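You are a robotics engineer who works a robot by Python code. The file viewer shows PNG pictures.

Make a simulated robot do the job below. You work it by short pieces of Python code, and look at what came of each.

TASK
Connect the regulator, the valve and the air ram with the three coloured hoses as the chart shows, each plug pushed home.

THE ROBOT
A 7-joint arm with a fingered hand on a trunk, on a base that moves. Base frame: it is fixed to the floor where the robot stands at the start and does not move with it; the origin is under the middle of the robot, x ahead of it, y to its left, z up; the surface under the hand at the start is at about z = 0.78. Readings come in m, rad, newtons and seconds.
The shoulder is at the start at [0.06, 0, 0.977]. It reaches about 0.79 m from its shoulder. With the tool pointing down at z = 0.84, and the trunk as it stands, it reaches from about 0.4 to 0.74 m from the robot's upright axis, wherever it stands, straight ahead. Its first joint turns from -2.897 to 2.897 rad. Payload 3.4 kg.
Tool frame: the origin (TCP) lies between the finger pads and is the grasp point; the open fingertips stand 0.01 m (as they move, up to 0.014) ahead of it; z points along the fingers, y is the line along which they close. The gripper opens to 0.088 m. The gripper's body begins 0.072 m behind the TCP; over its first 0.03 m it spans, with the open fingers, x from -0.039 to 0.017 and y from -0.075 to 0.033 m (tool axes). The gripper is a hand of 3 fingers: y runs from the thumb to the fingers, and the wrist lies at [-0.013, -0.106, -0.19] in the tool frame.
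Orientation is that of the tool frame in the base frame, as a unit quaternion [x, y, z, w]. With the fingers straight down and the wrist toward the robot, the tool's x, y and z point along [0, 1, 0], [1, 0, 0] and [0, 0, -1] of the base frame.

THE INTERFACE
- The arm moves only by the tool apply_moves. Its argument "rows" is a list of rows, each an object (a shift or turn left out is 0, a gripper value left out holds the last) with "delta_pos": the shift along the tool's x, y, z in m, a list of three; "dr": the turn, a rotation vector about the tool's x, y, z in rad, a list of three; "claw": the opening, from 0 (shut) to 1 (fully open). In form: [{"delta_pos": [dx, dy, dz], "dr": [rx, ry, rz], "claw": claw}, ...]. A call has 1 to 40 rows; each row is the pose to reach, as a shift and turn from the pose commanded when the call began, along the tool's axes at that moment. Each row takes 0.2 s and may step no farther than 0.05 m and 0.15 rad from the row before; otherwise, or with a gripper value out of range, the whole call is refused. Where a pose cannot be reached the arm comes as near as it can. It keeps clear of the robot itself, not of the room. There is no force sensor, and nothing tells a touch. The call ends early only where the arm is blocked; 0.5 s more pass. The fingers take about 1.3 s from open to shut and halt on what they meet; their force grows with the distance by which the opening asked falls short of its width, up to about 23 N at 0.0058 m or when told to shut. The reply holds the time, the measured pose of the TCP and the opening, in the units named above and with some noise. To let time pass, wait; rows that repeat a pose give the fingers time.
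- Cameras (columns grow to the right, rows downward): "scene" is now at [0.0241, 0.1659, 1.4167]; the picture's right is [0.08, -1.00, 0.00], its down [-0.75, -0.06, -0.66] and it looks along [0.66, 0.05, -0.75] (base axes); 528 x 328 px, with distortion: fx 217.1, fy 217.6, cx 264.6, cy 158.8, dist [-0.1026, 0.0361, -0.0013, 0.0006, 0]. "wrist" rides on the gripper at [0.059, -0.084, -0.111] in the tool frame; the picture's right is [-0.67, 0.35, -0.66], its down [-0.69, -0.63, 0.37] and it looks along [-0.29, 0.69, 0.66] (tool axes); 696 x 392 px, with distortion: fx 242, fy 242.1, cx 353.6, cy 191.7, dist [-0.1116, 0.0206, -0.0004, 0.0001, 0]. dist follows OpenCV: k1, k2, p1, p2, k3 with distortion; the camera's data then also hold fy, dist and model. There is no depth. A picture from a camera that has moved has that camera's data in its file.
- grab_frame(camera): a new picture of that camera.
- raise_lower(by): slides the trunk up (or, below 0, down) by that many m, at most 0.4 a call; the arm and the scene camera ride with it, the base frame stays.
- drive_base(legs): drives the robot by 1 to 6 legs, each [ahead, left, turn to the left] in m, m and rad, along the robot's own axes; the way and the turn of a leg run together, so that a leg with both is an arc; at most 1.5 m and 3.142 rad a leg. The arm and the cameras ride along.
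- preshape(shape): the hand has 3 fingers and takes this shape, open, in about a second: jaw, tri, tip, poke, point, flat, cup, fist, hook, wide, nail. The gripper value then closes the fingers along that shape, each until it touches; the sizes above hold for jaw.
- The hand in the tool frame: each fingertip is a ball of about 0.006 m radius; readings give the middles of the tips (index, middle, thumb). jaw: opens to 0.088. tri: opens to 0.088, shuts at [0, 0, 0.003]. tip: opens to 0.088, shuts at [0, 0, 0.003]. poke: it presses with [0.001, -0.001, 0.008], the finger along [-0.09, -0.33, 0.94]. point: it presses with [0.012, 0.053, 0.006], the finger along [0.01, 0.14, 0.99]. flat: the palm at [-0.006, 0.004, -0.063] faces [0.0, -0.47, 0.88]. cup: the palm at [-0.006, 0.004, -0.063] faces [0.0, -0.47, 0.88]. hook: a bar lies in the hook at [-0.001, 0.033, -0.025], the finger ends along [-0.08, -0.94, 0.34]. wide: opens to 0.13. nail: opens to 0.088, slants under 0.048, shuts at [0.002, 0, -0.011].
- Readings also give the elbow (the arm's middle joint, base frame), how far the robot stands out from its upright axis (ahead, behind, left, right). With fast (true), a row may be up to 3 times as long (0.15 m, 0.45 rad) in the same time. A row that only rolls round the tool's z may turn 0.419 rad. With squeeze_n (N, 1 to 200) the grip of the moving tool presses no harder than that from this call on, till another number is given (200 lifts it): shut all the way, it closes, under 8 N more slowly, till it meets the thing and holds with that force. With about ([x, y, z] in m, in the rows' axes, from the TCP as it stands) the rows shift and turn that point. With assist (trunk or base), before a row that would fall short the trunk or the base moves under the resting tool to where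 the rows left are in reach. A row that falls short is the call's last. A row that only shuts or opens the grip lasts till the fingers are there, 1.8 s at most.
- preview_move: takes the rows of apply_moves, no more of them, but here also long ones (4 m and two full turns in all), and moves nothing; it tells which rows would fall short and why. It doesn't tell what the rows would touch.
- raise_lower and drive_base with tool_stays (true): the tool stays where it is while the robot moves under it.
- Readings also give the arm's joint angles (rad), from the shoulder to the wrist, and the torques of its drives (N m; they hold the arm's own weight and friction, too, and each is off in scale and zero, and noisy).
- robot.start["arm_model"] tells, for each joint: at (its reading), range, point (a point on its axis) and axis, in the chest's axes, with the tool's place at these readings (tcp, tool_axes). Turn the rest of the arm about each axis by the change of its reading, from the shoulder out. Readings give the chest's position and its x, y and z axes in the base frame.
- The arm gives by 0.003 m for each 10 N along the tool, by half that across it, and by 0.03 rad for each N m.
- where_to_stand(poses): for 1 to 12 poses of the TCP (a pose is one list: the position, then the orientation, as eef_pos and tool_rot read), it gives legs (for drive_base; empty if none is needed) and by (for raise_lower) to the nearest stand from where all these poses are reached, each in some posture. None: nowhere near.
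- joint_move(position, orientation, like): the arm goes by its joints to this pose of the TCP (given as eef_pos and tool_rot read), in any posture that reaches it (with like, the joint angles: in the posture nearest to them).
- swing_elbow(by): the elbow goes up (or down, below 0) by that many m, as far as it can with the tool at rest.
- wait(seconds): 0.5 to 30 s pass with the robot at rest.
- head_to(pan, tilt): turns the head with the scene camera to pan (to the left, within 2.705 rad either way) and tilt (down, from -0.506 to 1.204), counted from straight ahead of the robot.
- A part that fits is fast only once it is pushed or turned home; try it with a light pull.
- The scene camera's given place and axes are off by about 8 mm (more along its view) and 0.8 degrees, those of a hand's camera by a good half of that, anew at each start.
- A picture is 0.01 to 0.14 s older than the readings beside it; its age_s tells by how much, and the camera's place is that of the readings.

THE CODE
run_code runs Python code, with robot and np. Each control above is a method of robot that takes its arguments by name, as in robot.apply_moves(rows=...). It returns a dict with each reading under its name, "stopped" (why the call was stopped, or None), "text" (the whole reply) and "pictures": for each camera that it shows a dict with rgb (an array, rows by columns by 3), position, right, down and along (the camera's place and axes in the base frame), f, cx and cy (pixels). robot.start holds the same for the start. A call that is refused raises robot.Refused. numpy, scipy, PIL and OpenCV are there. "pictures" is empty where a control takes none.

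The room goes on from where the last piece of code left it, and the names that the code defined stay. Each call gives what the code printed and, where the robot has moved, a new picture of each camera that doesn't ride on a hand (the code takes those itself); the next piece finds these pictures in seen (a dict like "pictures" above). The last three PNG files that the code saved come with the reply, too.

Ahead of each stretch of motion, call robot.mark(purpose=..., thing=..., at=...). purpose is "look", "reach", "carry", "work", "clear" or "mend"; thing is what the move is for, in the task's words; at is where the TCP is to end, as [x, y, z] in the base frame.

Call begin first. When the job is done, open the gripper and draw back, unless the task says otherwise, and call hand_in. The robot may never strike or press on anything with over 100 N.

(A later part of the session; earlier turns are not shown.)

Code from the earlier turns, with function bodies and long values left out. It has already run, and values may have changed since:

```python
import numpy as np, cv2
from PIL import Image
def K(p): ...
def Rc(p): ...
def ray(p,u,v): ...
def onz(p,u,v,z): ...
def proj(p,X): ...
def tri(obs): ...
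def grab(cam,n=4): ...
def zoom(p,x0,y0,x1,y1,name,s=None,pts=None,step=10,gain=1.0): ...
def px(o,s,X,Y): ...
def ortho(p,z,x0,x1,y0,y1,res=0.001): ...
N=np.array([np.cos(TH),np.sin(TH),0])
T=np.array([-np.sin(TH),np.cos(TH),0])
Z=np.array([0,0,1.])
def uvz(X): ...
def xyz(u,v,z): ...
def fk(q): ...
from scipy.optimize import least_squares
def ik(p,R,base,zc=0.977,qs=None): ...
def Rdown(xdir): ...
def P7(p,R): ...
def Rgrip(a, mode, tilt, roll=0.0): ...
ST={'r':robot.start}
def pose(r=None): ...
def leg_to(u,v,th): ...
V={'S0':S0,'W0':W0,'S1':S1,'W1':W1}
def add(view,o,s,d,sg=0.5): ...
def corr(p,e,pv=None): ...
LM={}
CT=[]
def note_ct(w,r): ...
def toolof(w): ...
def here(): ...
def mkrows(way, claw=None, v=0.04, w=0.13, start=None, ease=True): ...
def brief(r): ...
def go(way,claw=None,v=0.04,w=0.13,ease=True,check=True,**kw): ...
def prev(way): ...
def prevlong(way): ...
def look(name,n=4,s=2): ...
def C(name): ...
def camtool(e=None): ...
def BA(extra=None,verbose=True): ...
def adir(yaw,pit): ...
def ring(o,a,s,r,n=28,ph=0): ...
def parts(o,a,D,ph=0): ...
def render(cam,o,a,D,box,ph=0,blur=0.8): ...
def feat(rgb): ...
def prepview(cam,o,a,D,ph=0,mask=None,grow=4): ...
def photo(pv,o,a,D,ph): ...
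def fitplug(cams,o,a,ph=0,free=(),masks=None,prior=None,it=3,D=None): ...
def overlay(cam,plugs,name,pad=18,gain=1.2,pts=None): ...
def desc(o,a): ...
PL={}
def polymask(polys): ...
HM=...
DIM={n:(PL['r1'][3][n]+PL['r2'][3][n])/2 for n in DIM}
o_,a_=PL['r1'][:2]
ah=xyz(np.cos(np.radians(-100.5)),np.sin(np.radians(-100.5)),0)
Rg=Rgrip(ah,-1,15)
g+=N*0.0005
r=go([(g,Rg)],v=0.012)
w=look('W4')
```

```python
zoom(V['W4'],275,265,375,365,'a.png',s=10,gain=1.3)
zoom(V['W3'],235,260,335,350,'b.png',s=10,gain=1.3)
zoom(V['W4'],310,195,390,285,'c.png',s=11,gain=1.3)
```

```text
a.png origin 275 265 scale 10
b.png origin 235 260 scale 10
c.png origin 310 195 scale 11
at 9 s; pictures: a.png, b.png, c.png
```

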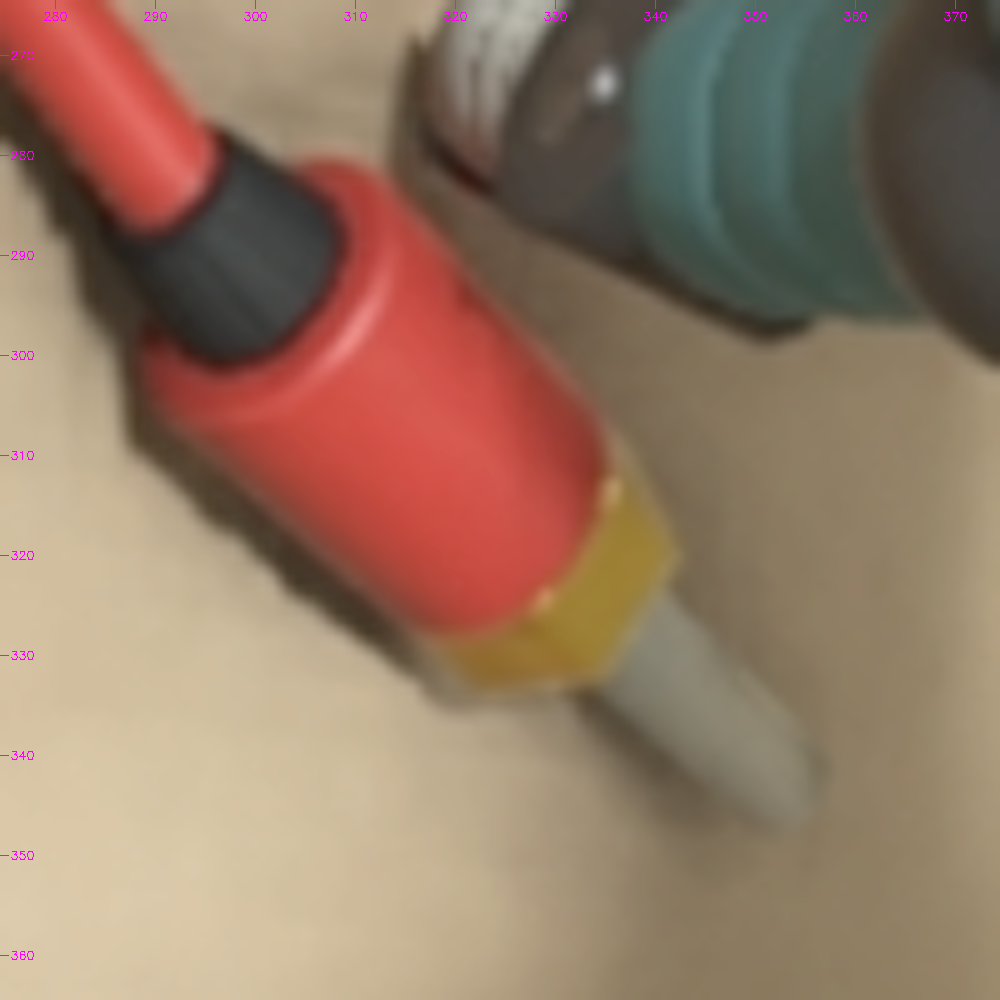

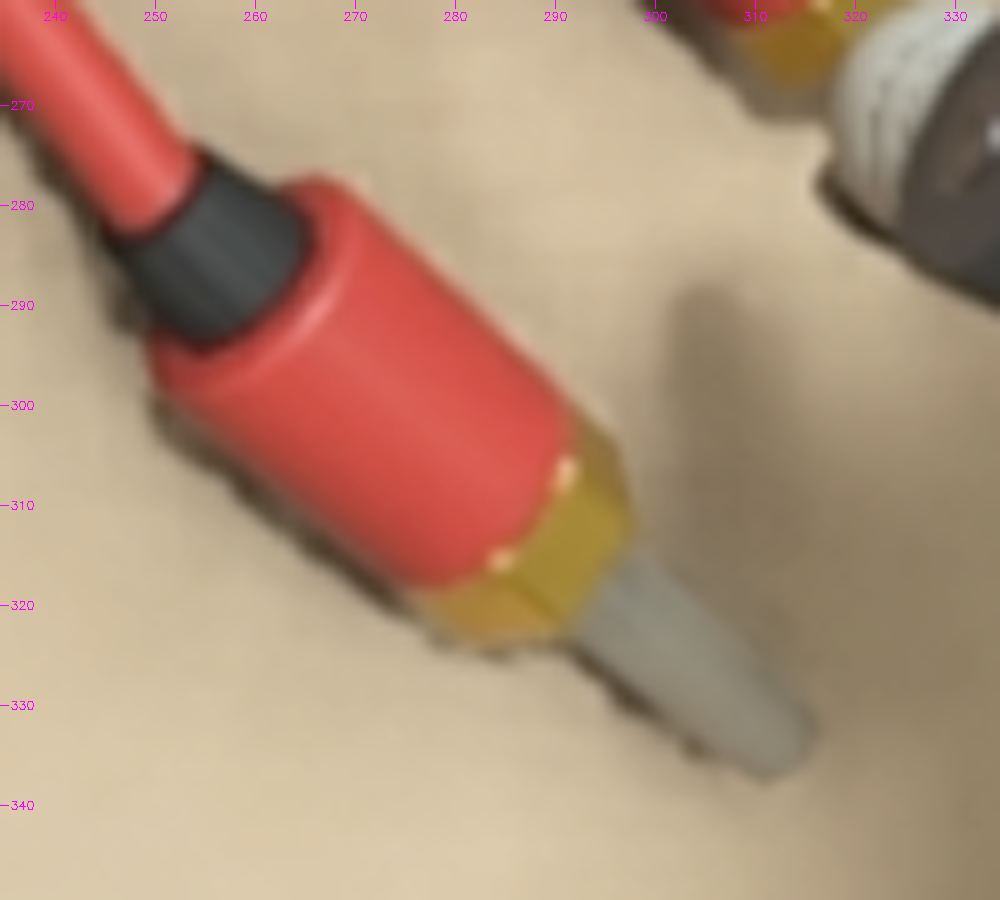

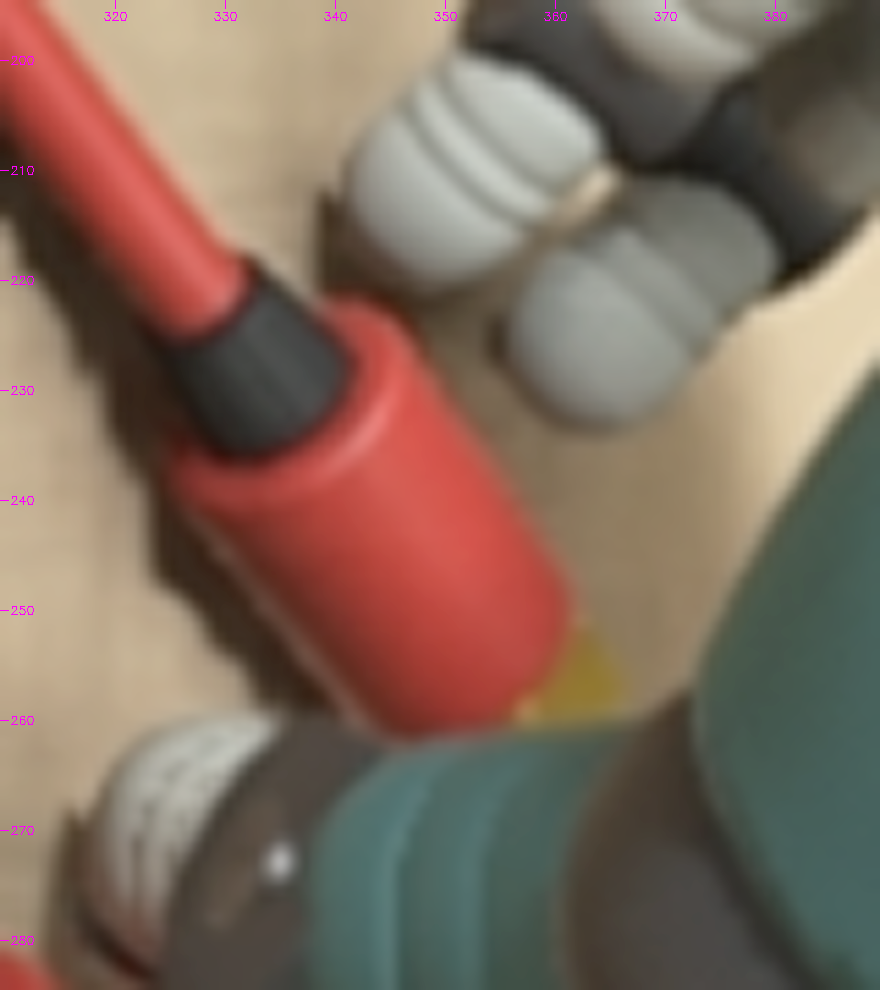

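```python
from scipy.ndimage import map_coordinates, gaussian_filter
DM=dict(lc=0.0075,rh=0.0031,rc1=0.0052,lb=0.022,rb=0.0078,rf=0.0075,L=0.055,rp=0.0033,rr=0.0072)
def contours(cam,o,a,D):
    c=np.array(cam['position'])-o; n=c-a*(c@a); dist=np.linalg.norm(n); n/=dist; b=np.cross(a,n); out={}
    def side(r,ss,sg):
        ca=r/dist; return o+np.outer(ss,a)+r*(n*ca+sg*b*np.sqrt(1-ca*ca))
    def arc(s,r,degs):
        t=np.radians(degs); return o+a*s+r*(np.outer(np.cos(t),n)+np.outer(np.sin(t),b))
    out['s+']=side(D['rb'],np.linspace(0.003,D['lb']-0.002,12),1); out['s-']=side(D['rb'],np.linspace(0.003,D['lb']-0.002,12),-1)
    out['p+']=side(D['rp'],np.linspace(0.037,D['L']-0.003,8),1); out['p-']=side(D['rp'],np.linspace(0.037,D['L']-0.003,8),-1)
    out['cb']=arc(0,D['rc1'],np.linspace(-70,70,12)); out['bf']=arc(D['lb'],D['rf'],np.linspace(-60,60,12))
    out['ch']=arc(-D['lc'],D['rh'],np.linspace(-50,50,5)); out['tip']=arc(D['L'],D['rp']-0.0005,np.linspace(-45,45,6))
    return out
def findedges(cam,o,a,D,mask=None,rad=2.0,skip=()):
    if '_g' not in cam: cam['_g']=[gaussian_filter(cam['rgb'][...,i].astype(float),0.5) for i in range(3)]
    E=[]; ts=np.arange(-rad-.5,rad+.51,0.1)
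    for k,X in contours(cam,o,a,D).items():
        if k in skip: continue
        uv=proj(cam,X); tg=np.gradient(uv,axis=0); nr=np.c_[-tg[:,1],tg[:,0]]; nr/=np.linalg.norm(nr,axis=1)[:,None]
        for i in range(len(uv)):
            u,v=uv[i]
            if not(3<u<692 and 3<v<388) or (mask is not None and not mask[int(round(v)),int(round(u))]): continue
            P=uv[i]+np.outer(ts,nr[i]); pr=np.array([map_coordinates(g[int(v)-12 if v>12 else 0:int(v)+13,int(u)-12 if u>12 else 0:int(u)+13],[P[:,1]-(int(v)-12 if v>12 else 0),P[:,0]-(int(u)-12 if u>12 else 0)],order=3,mode='nearest') for g in cam['_g']])
            gr=np.linalg.norm(pr[:,10:]-pr[:,:-10],axis=0); tt=ts[5:-5]
            loc=[j for j in range(1,len(gr)-1) if gr[j]>=gr[j-1] and gr[j]>gr[j+1] and gr[j]>7]
            if not loc: continue
            j=max(loc,key=lambda j:gr[j]*np.exp(-0.5*(tt[j]/(rad*0.7))**2))
            E.append((k,i,uv[i]+nr[i]*tt[j],nr[i]))
    return E
SG={'s+':.5,'s-':.5,'p+':.6,'p-':.6,'cb':.3,'bf':.4,'ch':.6,'tip':.6}
def edgeres(cam,E,o,a,D):
    cs=contours(cam,o,a,D); ks=list(cs); allp=proj(cam,np.vstack([cs[k] for k in ks])); off=dict(zip(ks,np.cumsum([0]+[len(cs[k]) for k in ks])))
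    return np.array([(allp[off[k]+i]-p)@n/SG[k] for k,i,p,n in E])
def fit2(items,free=(),prior=None,rads=(3,2,1.5,1.5),D=None,skip=()):
    # items: list of (o,a,[(cam,mask)])
    D=dict(D or DM); O=[it[0].copy() for it in items]; A=[it[1]/np.linalg.norm(it[1]) for it in items]
    for rad in rads:
        Es=[[findedges(c,O[j],A[j],D,m,rad,skip) for c,m in it[2]] for j,it in enumerate(items)]
        def un(x):
            d=dict(D); oo=[];aa=[]
            for j,n in enumerate(free): d[n]=D[n]+x[5*len(items)+j]*1e-3
            for j in range(len(items)):
                e1=np.cross(A[j],[0.13,0.21,0.97]);e1/=np.linalg.norm(e1);e2=np.cross(A[j],e1); y=x[5*j:5*j+5]
                b=A[j]+(e1*y[3]+e2*y[4])*0.02; oo.append(O[j]+y[:3]*1e-3); aa.append(b/np.linalg.norm(b))
            return oo,aa,d
        def f(x):
            oo,aa,d=un(x); rs=[edgeres(c,Es[j][i],oo[j],aa[j],d) for j,it in enumerate(items) for i,(c,m) in enumerate(it[2])]+[x*0.05]
            if prior: rs+= [np.atleast_1d(prior(oo[j],aa[j])) for j in range(len(items))]
            return np.concatenate(rs)
        s=least_squares(f,np.zeros(5*len(items)+len(free)),loss='soft_l1',diff_step=None); O,A,D=un(s.x)
    cov=np.linalg.inv(s.jac.T@s.jac)
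    return O,A,D,Es,s,cov
def ov2(cam,o,a,E,name,D=None,pad=14,pts=None,gain=1.3):
    cs=contours(cam,o,a,D or DM); uv=np.vstack([proj(cam,X) for X in cs.values()]); H,W=cam['rgb'].shape[:2]
    if pts is not None: uv=np.vstack([uv,np.atleast_2d(proj(cam,pts))])
    x0,y0=np.maximum(uv.min(0).astype(int)-pad,0); x1,y1=np.minimum(uv.max(0).astype(int)+pad,[W,H]); s=max(1,int(min(1000/(x1-x0),850/(y1-y0))))
    im=cv2.resize(cam['rgb'][y0:y1,x0:x1],None,fx=s,fy=s,interpolation=cv2.INTER_CUBIC); im=(255*(im/255.)**(1/gain)).astype(np.uint8)
    for X in cs.values(): cv2.polylines(im,[((proj(cam,X)-[x0,y0]+.5)*s).astype(np.int32)],False,(0,255,0),1)
    for k,i,p,n in E: cv2.circle(im,tuple(map(int,(p-[x0,y0]+.5)*s)),2,(255,255,255),-1)
    if pts is not None:
        for u,v in np.atleast_2d(proj(cam,pts)): cv2.drawMarker(im,(int((u-x0+.5)*s),int((v-y0+.5)*s)),(0,255,255),cv2.MARKER_CROSS,11,1)
    Image.fromarray(im).save(name); print(name,'origin',x0,y0,'scale',s)
cams=[(C(n),HM) for n in('W2','W3','W4')]
its=[]
for k in('r1','r2'):
    o_,a_=PL[k][:2]; a_=a_*[1,1,0]; its.append((o_+Z*0.001,a_,cams))
O,A,D,Es,s,cov=fit2(its,free=('lc','rc1','lb','rb','L','rp'),rads=(3,3,2,1.5,1.5))
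print({n:round(float(v)*1000,2) for n,v in D.items()},np.sqrt(np.diag(cov)).round(2),np.sqrt((s.fun**2).mean()))
for o_,a_ in zip(O,A): print(desc(o_,a_))
ov2(cams[2][0],O[0],A[0],Es[0][2],'a.png',D);ov2(cams[2][0],O[1],A[1],Es[1][2],'b.png',D);ov2(cams[0][0],O[1],A[1],Es[1][0],'c.png',D)
p,R=V['W4']['tool']; print(R.T@(O[0]-p),R.T@A[0])
```

```text
{'lc': 9.2, 'rh': 3.1, 'rc1': 4.45, 'lb': 21.18, 'rb': 8.33, 'rf': 7.5, 'L': 58.25, 'rp': 3.98, 'rr': 7.2} [0.23 0.17 0.29 0.47 0.62 0.13 0.17 0.26 0.29 0.53 0.19 0.16 0.2  0.04
 0.59 0.07] 1.175592845723786
o [ 0.527  -0.5205  0.7908] yaw -98.6 pitch -4.5
o [ 0.4871 -0.513   0.7892] yaw -100.7 pitch -3.5
a.png origin 311 209 scale 8
b.png origin 274 270 scale 8
c.png origin 177 250 scale 10
[ 0.0075 -0.0024  0.0003] [-0.9418  0.0367  0.3342]
at 9 s; pictures: a.png, b.png, c.png
```

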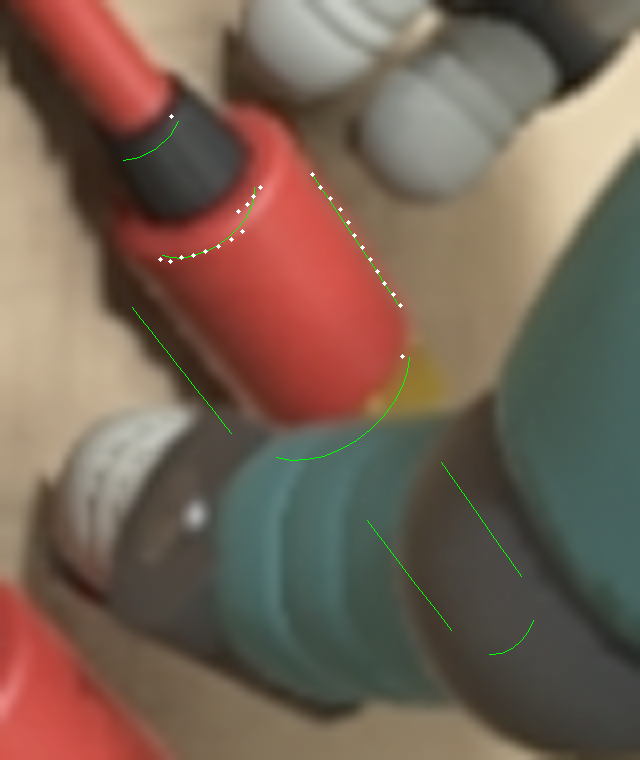

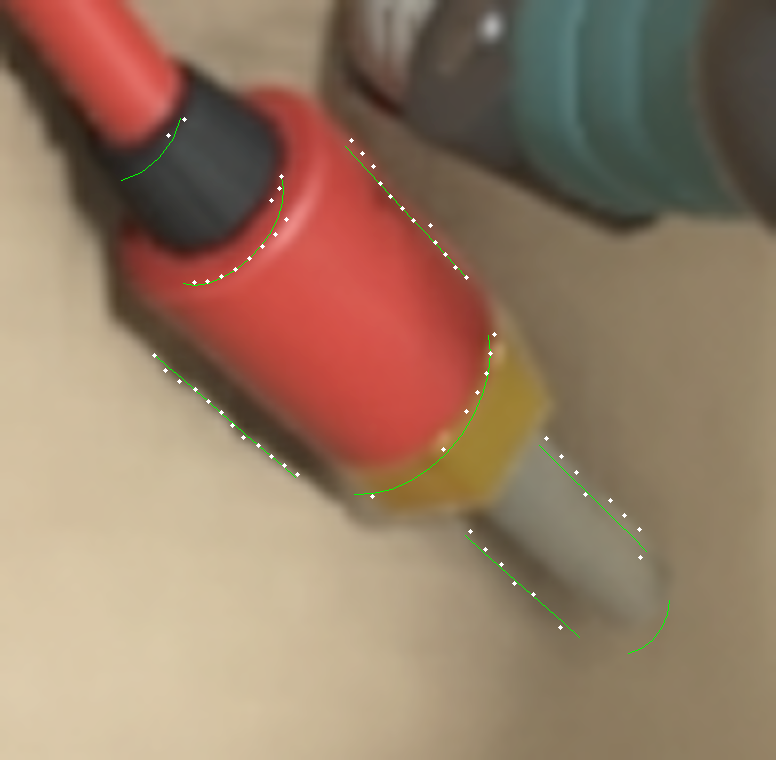

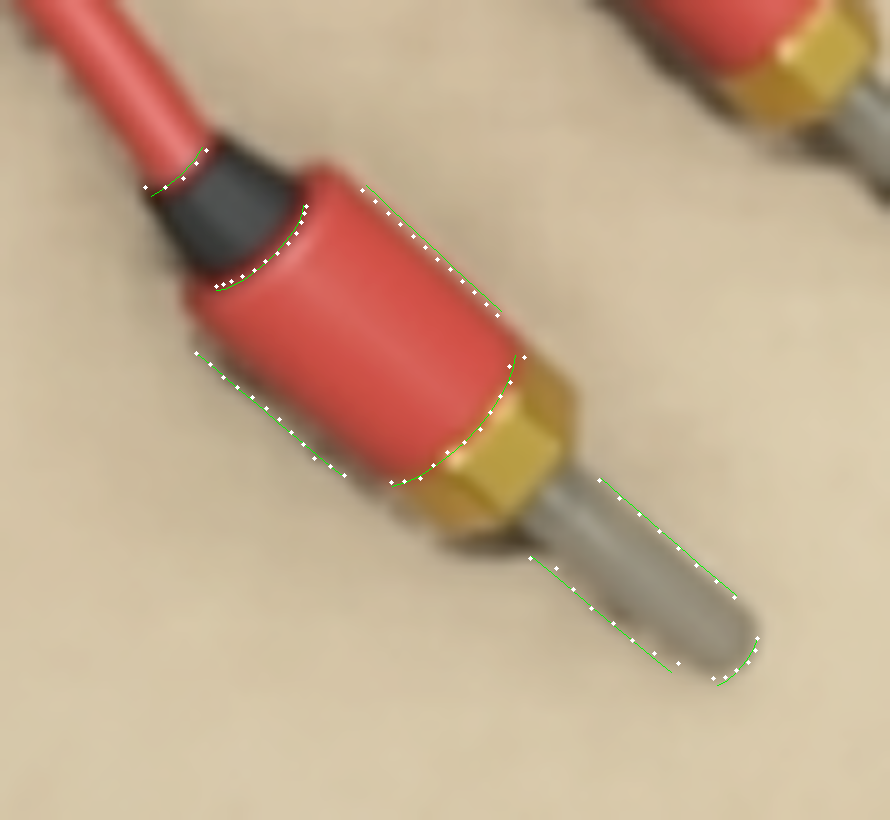

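```python
CH={'r':np.array([1,-1,0.]),'b':np.array([-1,0,1.]),'y':np.array([0.3,0.7,-1.])}; COL='r'
def findedges(cam,o,a,D,mask=None,rad=2.0,skip=()):
    if '_g' not in cam: cam['_g']=[gaussian_filter(cam['rgb'][...,i].astype(float),0.5) for i in range(3)]
    E=[]; ts=np.arange(-rad-.5,rad+.51,0.1); ax=proj(cam,[o,o+a*0.05]); ad=(ax[1]-ax[0])/np.linalg.norm(ax[1]-ax[0])
    for k,X in contours(cam,o,a,D).items():
        if k in skip: continue
        uv=proj(cam,X); tg=np.gradient(uv,axis=0); nr=np.c_[-tg[:,1],tg[:,0]]; nr/=np.linalg.norm(nr,axis=1)[:,None]
        m=len(uv)//2
        if k[1] in '+-': sg=np.sign(nr[m]@(uv[m]-ax[0]-ad*((uv[m]-ax[0])@ad)))
        else: sg=np.sign(nr[m]@ad)
        nr*=sg
        for i in range(len(uv)):
            u,v=uv[i]
            if not(3<u<692 and 3<v<388) or (mask is not None and not mask[int(round(v)),int(round(u))]): continue
            P=uv[i]+np.outer(ts,nr[i]); xa=max(0,int(u)-12);ya=max(0,int(v)-12)
            pr=np.array([map_coordinates(g[ya:int(v)+13,xa:int(u)+13],[P[:,1]-ya,P[:,0]-xa],order=3,mode='nearest') for g in cam['_g']])
            dg=pr[:,10:]-pr[:,:-10]; tt=ts[5:-5]
            if k[0]=='p' or k=='tip': gr=np.ones(3)@dg/2; thr=12
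            else: gr=CH[COL]@dg*(1 if k=='cb' else -1); thr=8
            loc=[j for j in range(1,len(gr)-1) if gr[j]>=gr[j-1] and gr[j]>gr[j+1] and gr[j]>thr]
            if not loc: continue
            j=max(loc,key=lambda j:gr[j]*np.exp(-0.5*(tt[j]/(rad*0.9))**2))
            E.append((k,i,uv[i]+nr[i]*tt[j],nr[i]))
    return E
its=[]
for j,k in enumerate(('r1','r2')):
    o_,a_=PL[k][:2]; a_=a_*[1,1,0]; its.append((o_+Z*0.001,a_,cams))
O,A,D,Es,s,cov=fit2(its,free=('lc','rc1','lb','rb','L','rf'),rads=(4,4,2,1.5,1.5),skip=('p-',))
print({n:round(float(v)*1000,2) for n,v in D.items()},np.sqrt(np.diag(cov)).round(2),np.sqrt((s.fun**2).mean()))
for o_,a_ in zip(O,A): print(desc(o_,a_))
ov2(cams[2][0],O[0],A[0],Es[0][2],'a.png',D);ov2(cams[2][0],O[1],A[1],Es[1][2],'b.png',D);ov2(cams[0][0],O[1],A[1],Es[1][0],'c.png',D)
p,R=V['W4']['tool']; print(R.T@(O[0]-p),R.T@A[0])
```

```text
{'lc': 8.64, 'rh': 3.1, 'rc1': 2.86, 'lb': 21.7, 'rb': 6.97, 'rf': 4.17, 'L': 52.2, 'rp': 3.3, 'rr': 7.2} [0.27 0.17 0.35 0.8  1.05 0.17 0.16 0.37 0.42 0.73 0.19 0.2  0.18 0.04
 0.6  0.27] 1.4048467405149445
o [ 0.5292 -0.5225  0.7892] yaw -106.2 pitch 6.8
o [ 0.488  -0.5136  0.7897] yaw -103.7 pitch 2.8
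a.png origin 311 207 scale 8
b.png origin 276 268 scale 8
c.png origin 179 249 scale 10
[0.0065 0.0001 0.0023] [-0.9855 -0.0944  0.1411]
at 9 s; pictures: a.png, b.png, c.png
```

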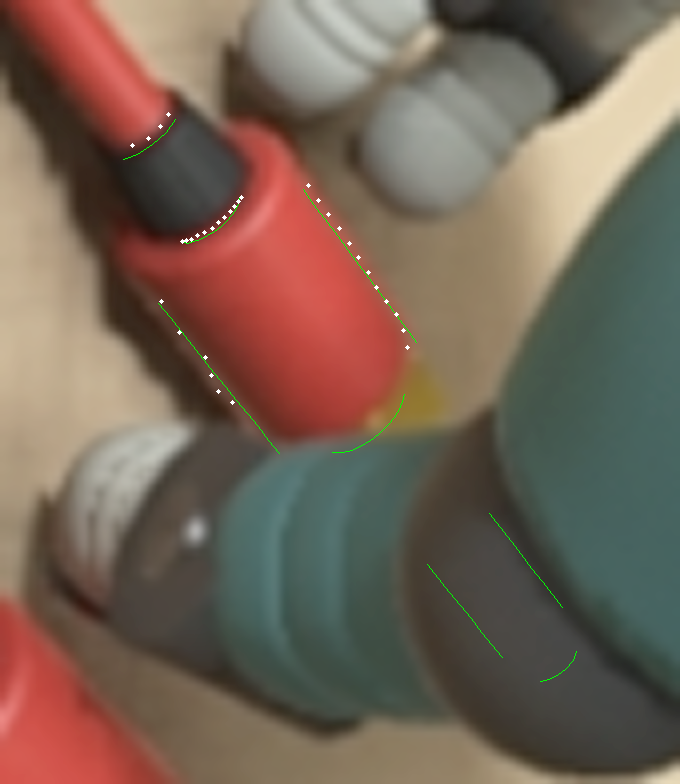

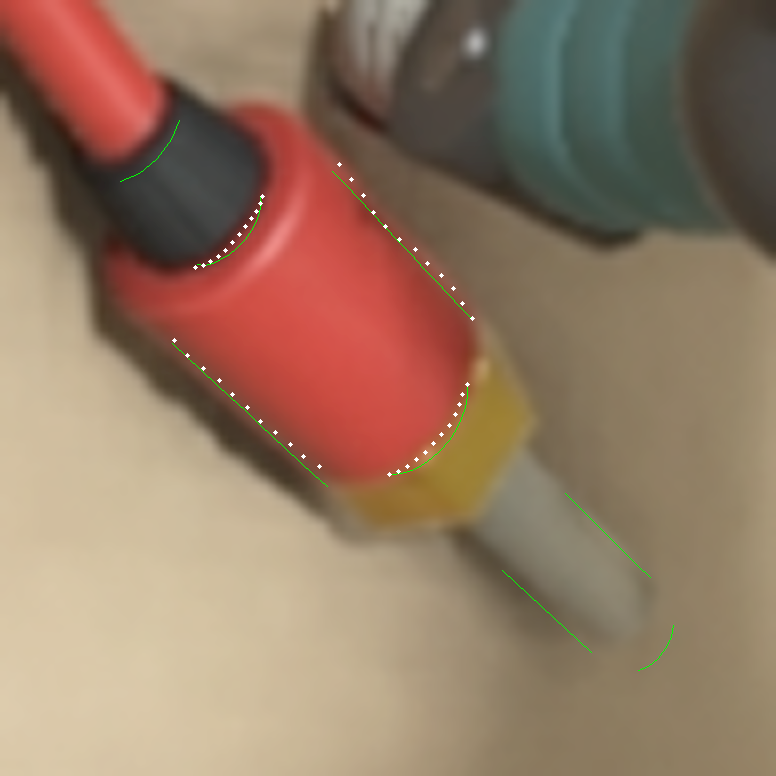

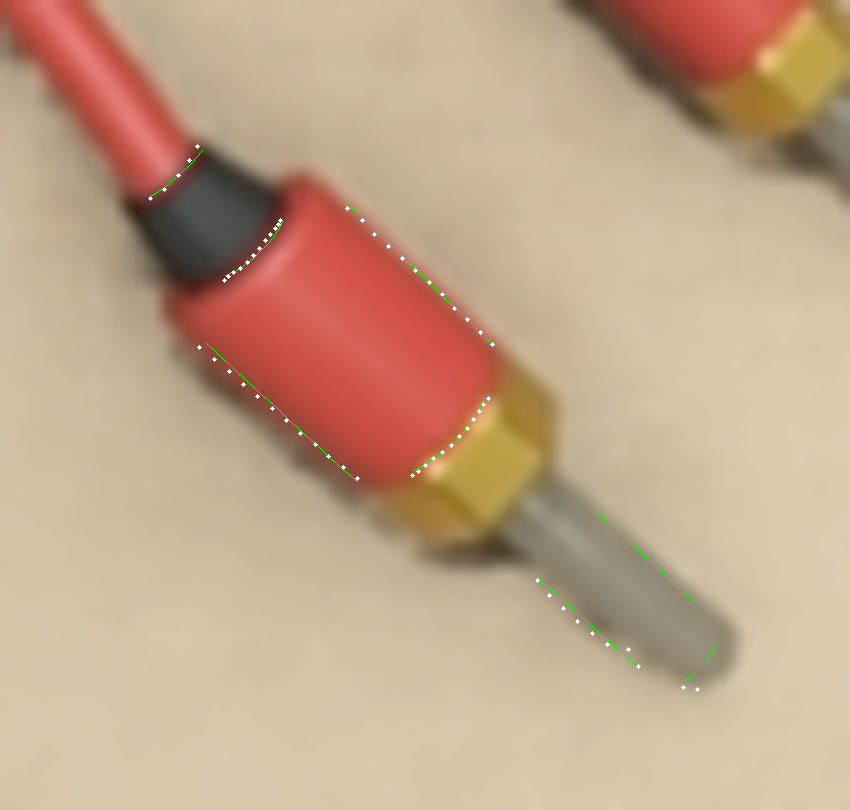

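```python
print((np.array(CT)[:,:3]*1000).round(1)); print(np.array(CT)[:,3:].round(4))
for n in('W2','W3','W4'):
    r=V[n]['r']; p,R=V[n]['tool']; pf,Rf,_=fk(np.array(r['joint angles'])); Rch=np.array(r['chest axes']).T
    print(n,'cam',p,'eef',r['eef_pos'],'fk',Rch@pf+r['chest position'],r['chest position'],r['chest axes'][0],V[n]['age_s'])
w5=grab('wrist',4); print(w5['position'],V['W4']['position'],w5['along'],V['W4']['along'],np.abs(w5['rgb'].astype(float)-V['W4']['rgb']).mean())
zoom(V['W4'],310,0,460,150,'a.png',s=7,gain=1.4,pts=proj(C('W4'),[LM[k] for k in('PUSH','d1','d2','d3','c5')]))
```

```text
[[  56.5  -85.3 -110.1]
 [  58.3  -85.1 -111.7]
 [  57.8  -85.2 -110.5]
 [  58.   -85.1 -111.2]
 [  58.7  -84.8 -110.7]]
[[-0.7239  0.8161  2.281 ]
 [-0.7225  0.8188  2.2818]
 [-0.727   0.8163  2.2824]
 [-0.7274  0.82    2.2808]
 [-0.7264  0.819   2.2802]]
W2 cam [ 0.6974 -0.271   0.9019] eef [0.698, -0.2692, 0.9018] fk [ 0.6976 -0.27    0.9012] [0.295, -0.434, 0.9754] [0.9075, 0.42, 0.0005] 0.125
W3 cam [ 0.699  -0.2665  0.8269] eef [0.6993, -0.2653, 0.826] fk [ 0.6985 -0.2658  0.8253] [0.2951, -0.434, 0.9754] [0.9075, 0.42, 0.0004] 0.126
W4 cam [ 0.6986 -0.2639  0.793 ] eef [0.6987, -0.2633, 0.7929] fk [ 0.6978 -0.2639  0.792 ] [0.2951, -0.4339, 0.9754] [0.9075, 0.42, 0.0004] 0.111
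[ 0.5965 -0.2004  0.885 ] [ 0.5965 -0.2004  0.885 ] [ 0.7794 -0.2689 -0.5658] [ 0.7794 -0.2689 -0.5658] 1.938362557666745
a.png origin 310 0 scale 7
at 9 s; pictures: a.png
```

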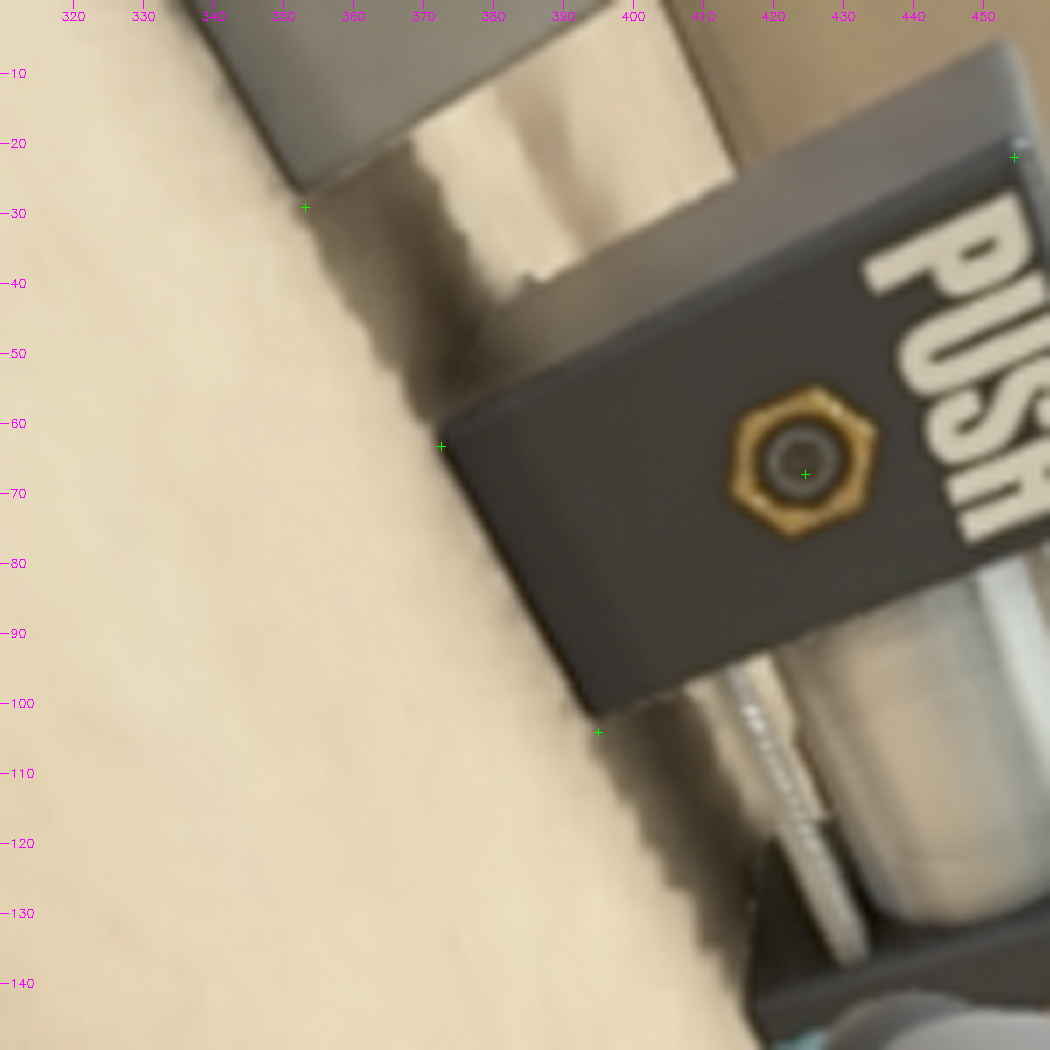

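```python
r=robot.wait(seconds=0.5); ST['r']=r; brief(r); print(r['eef_pos'],r['tool_rot'],r['fingertips'])
w5=look('W5'); print(w5['position'],V['W4']['position'],w5['along'],V['W4']['along'],w5['right'],V['W4']['right'])
def shift(a,b,box):
    x0,y0,x1,y1=box; A=cv2.cvtColor(a[y0:y1,x0:x1],cv2.COLOR_RGB2GRAY).astype(np.float32);B=cv2.cvtColor(b[y0:y1,x0:x1],cv2.COLOR_RGB2GRAY).astype(np.float32)
    return cv2.findTransformECC(A,B,np.eye(2,3,dtype=np.float32),cv2.MOTION_TRANSLATION)[1][:,2]
print(shift(V['W4']['rgb'],w5['rgb'],(400,30,460,90)),shift(V['W4']['rgb'],w5['rgb'],(270,270,315,320)),shift(V['W4']['rgb'],w5['rgb'],(430,180,500,240)))
print(proj(C('W4'),LM['PUSH']),proj(C('W5'),LM['PUSH']),px((310,0),7,803,461))
```

```text
t 9.1 stopped None gap 0.0294 q [0.061, 0.216, 0.215, 2.367, -1.611, 0.445, 1.723] tq [0.32, -7.69, 0.19, -3.43, -0.02, 0.2, 0.06]
[0.6987, -0.2633, 0.7929] [0.613, 0.779, -0.081, 0.101] [[0.0048, 0.0211, 0.0029], [-0.009, 0.0213, 0.0034], [0.0003, -0.0215, 0.0033]]
[ 0.5965 -0.2004  0.8851] [ 0.5965 -0.2004  0.885 ] [ 0.7796 -0.2685 -0.5659] [ 0.7794 -0.2689 -0.5658] [ 0.4532 -0.3817  0.8055] [ 0.4532 -0.3815  0.8057]
[ 0.1873 -0.0565] [0.5235 0.1623] [0.0025 0.0177]
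[424.5048  67.2605] [424.4146  67.407 ] (424.2142857142857, 65.35714285714286)
at 9 s; pictures: scene
```

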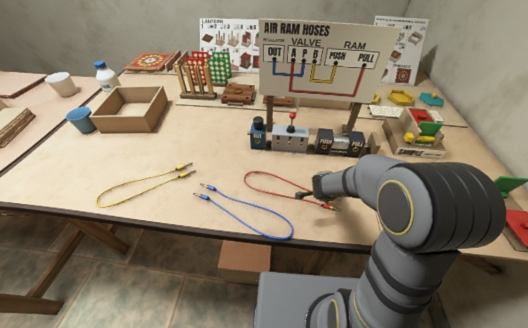

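```python
def rect(cam,c,e1,e2,hw,hh,res,mask=None):
    xs=np.arange(-hw,hw+res/2,res); ys=np.arange(-hh,hh+res/2,res); X,Y=np.meshgrid(xs,ys)
    P=c+X[...,None]*e1+Y[...,None]*e2; Pc=(P.reshape(-1,3)-cam['position'])@Rc(cam)
    uv=proj(cam,P.reshape(-1,3)).reshape(X.shape+(2,)).astype(np.float32)
    bad=((Pc[:,2]<0.02)|(np.hypot(Pc[:,0],Pc[:,1])>1.9*Pc[:,2])).reshape(X.shape); uv[bad]=-10
    im=cv2.remap(cam['rgb'].astype(np.float32),uv[...,0],uv[...,1],cv2.INTER_CUBIC)
    m=np.ones(cam['rgb'].shape[:2],np.uint8) if mask is None else mask.astype(np.uint8).copy()
    m[:2]=0;m[-2:]=0;m[:,:2]=0;m[:,-2:]=0
    return im,cv2.remap(m,uv[...,0],uv[...,1],cv2.INTER_NEAREST)>0
ims=[rect(C(n),xyz(0.724,-0.45,0.835),-T,-Z,0.24,0.06,0.0004)[0] for n in('W0','W1','W2','W5')]
Image.fromarray((255*(np.clip(np.vstack(ims),0,255)/255)**0.75).astype(np.uint8)).save('a.png')
ims=[rect(C(n),xyz(0.55,-0.5,0.782),-T,-N,0.2,0.17,0.0008)[0] for n in('W1','W2','W3','W5')]
ims=[np.clip(128+6*(i-cv2.GaussianBlur(i,(0,0),12)),0,255) for i in ims]
Image.fromarray(np.vstack([np.hstack(ims[:2]),np.hstack(ims[2:])]).astype(np.uint8)).save('b.png')
```

```text
at 9 s; pictures: a.png, b.png
```

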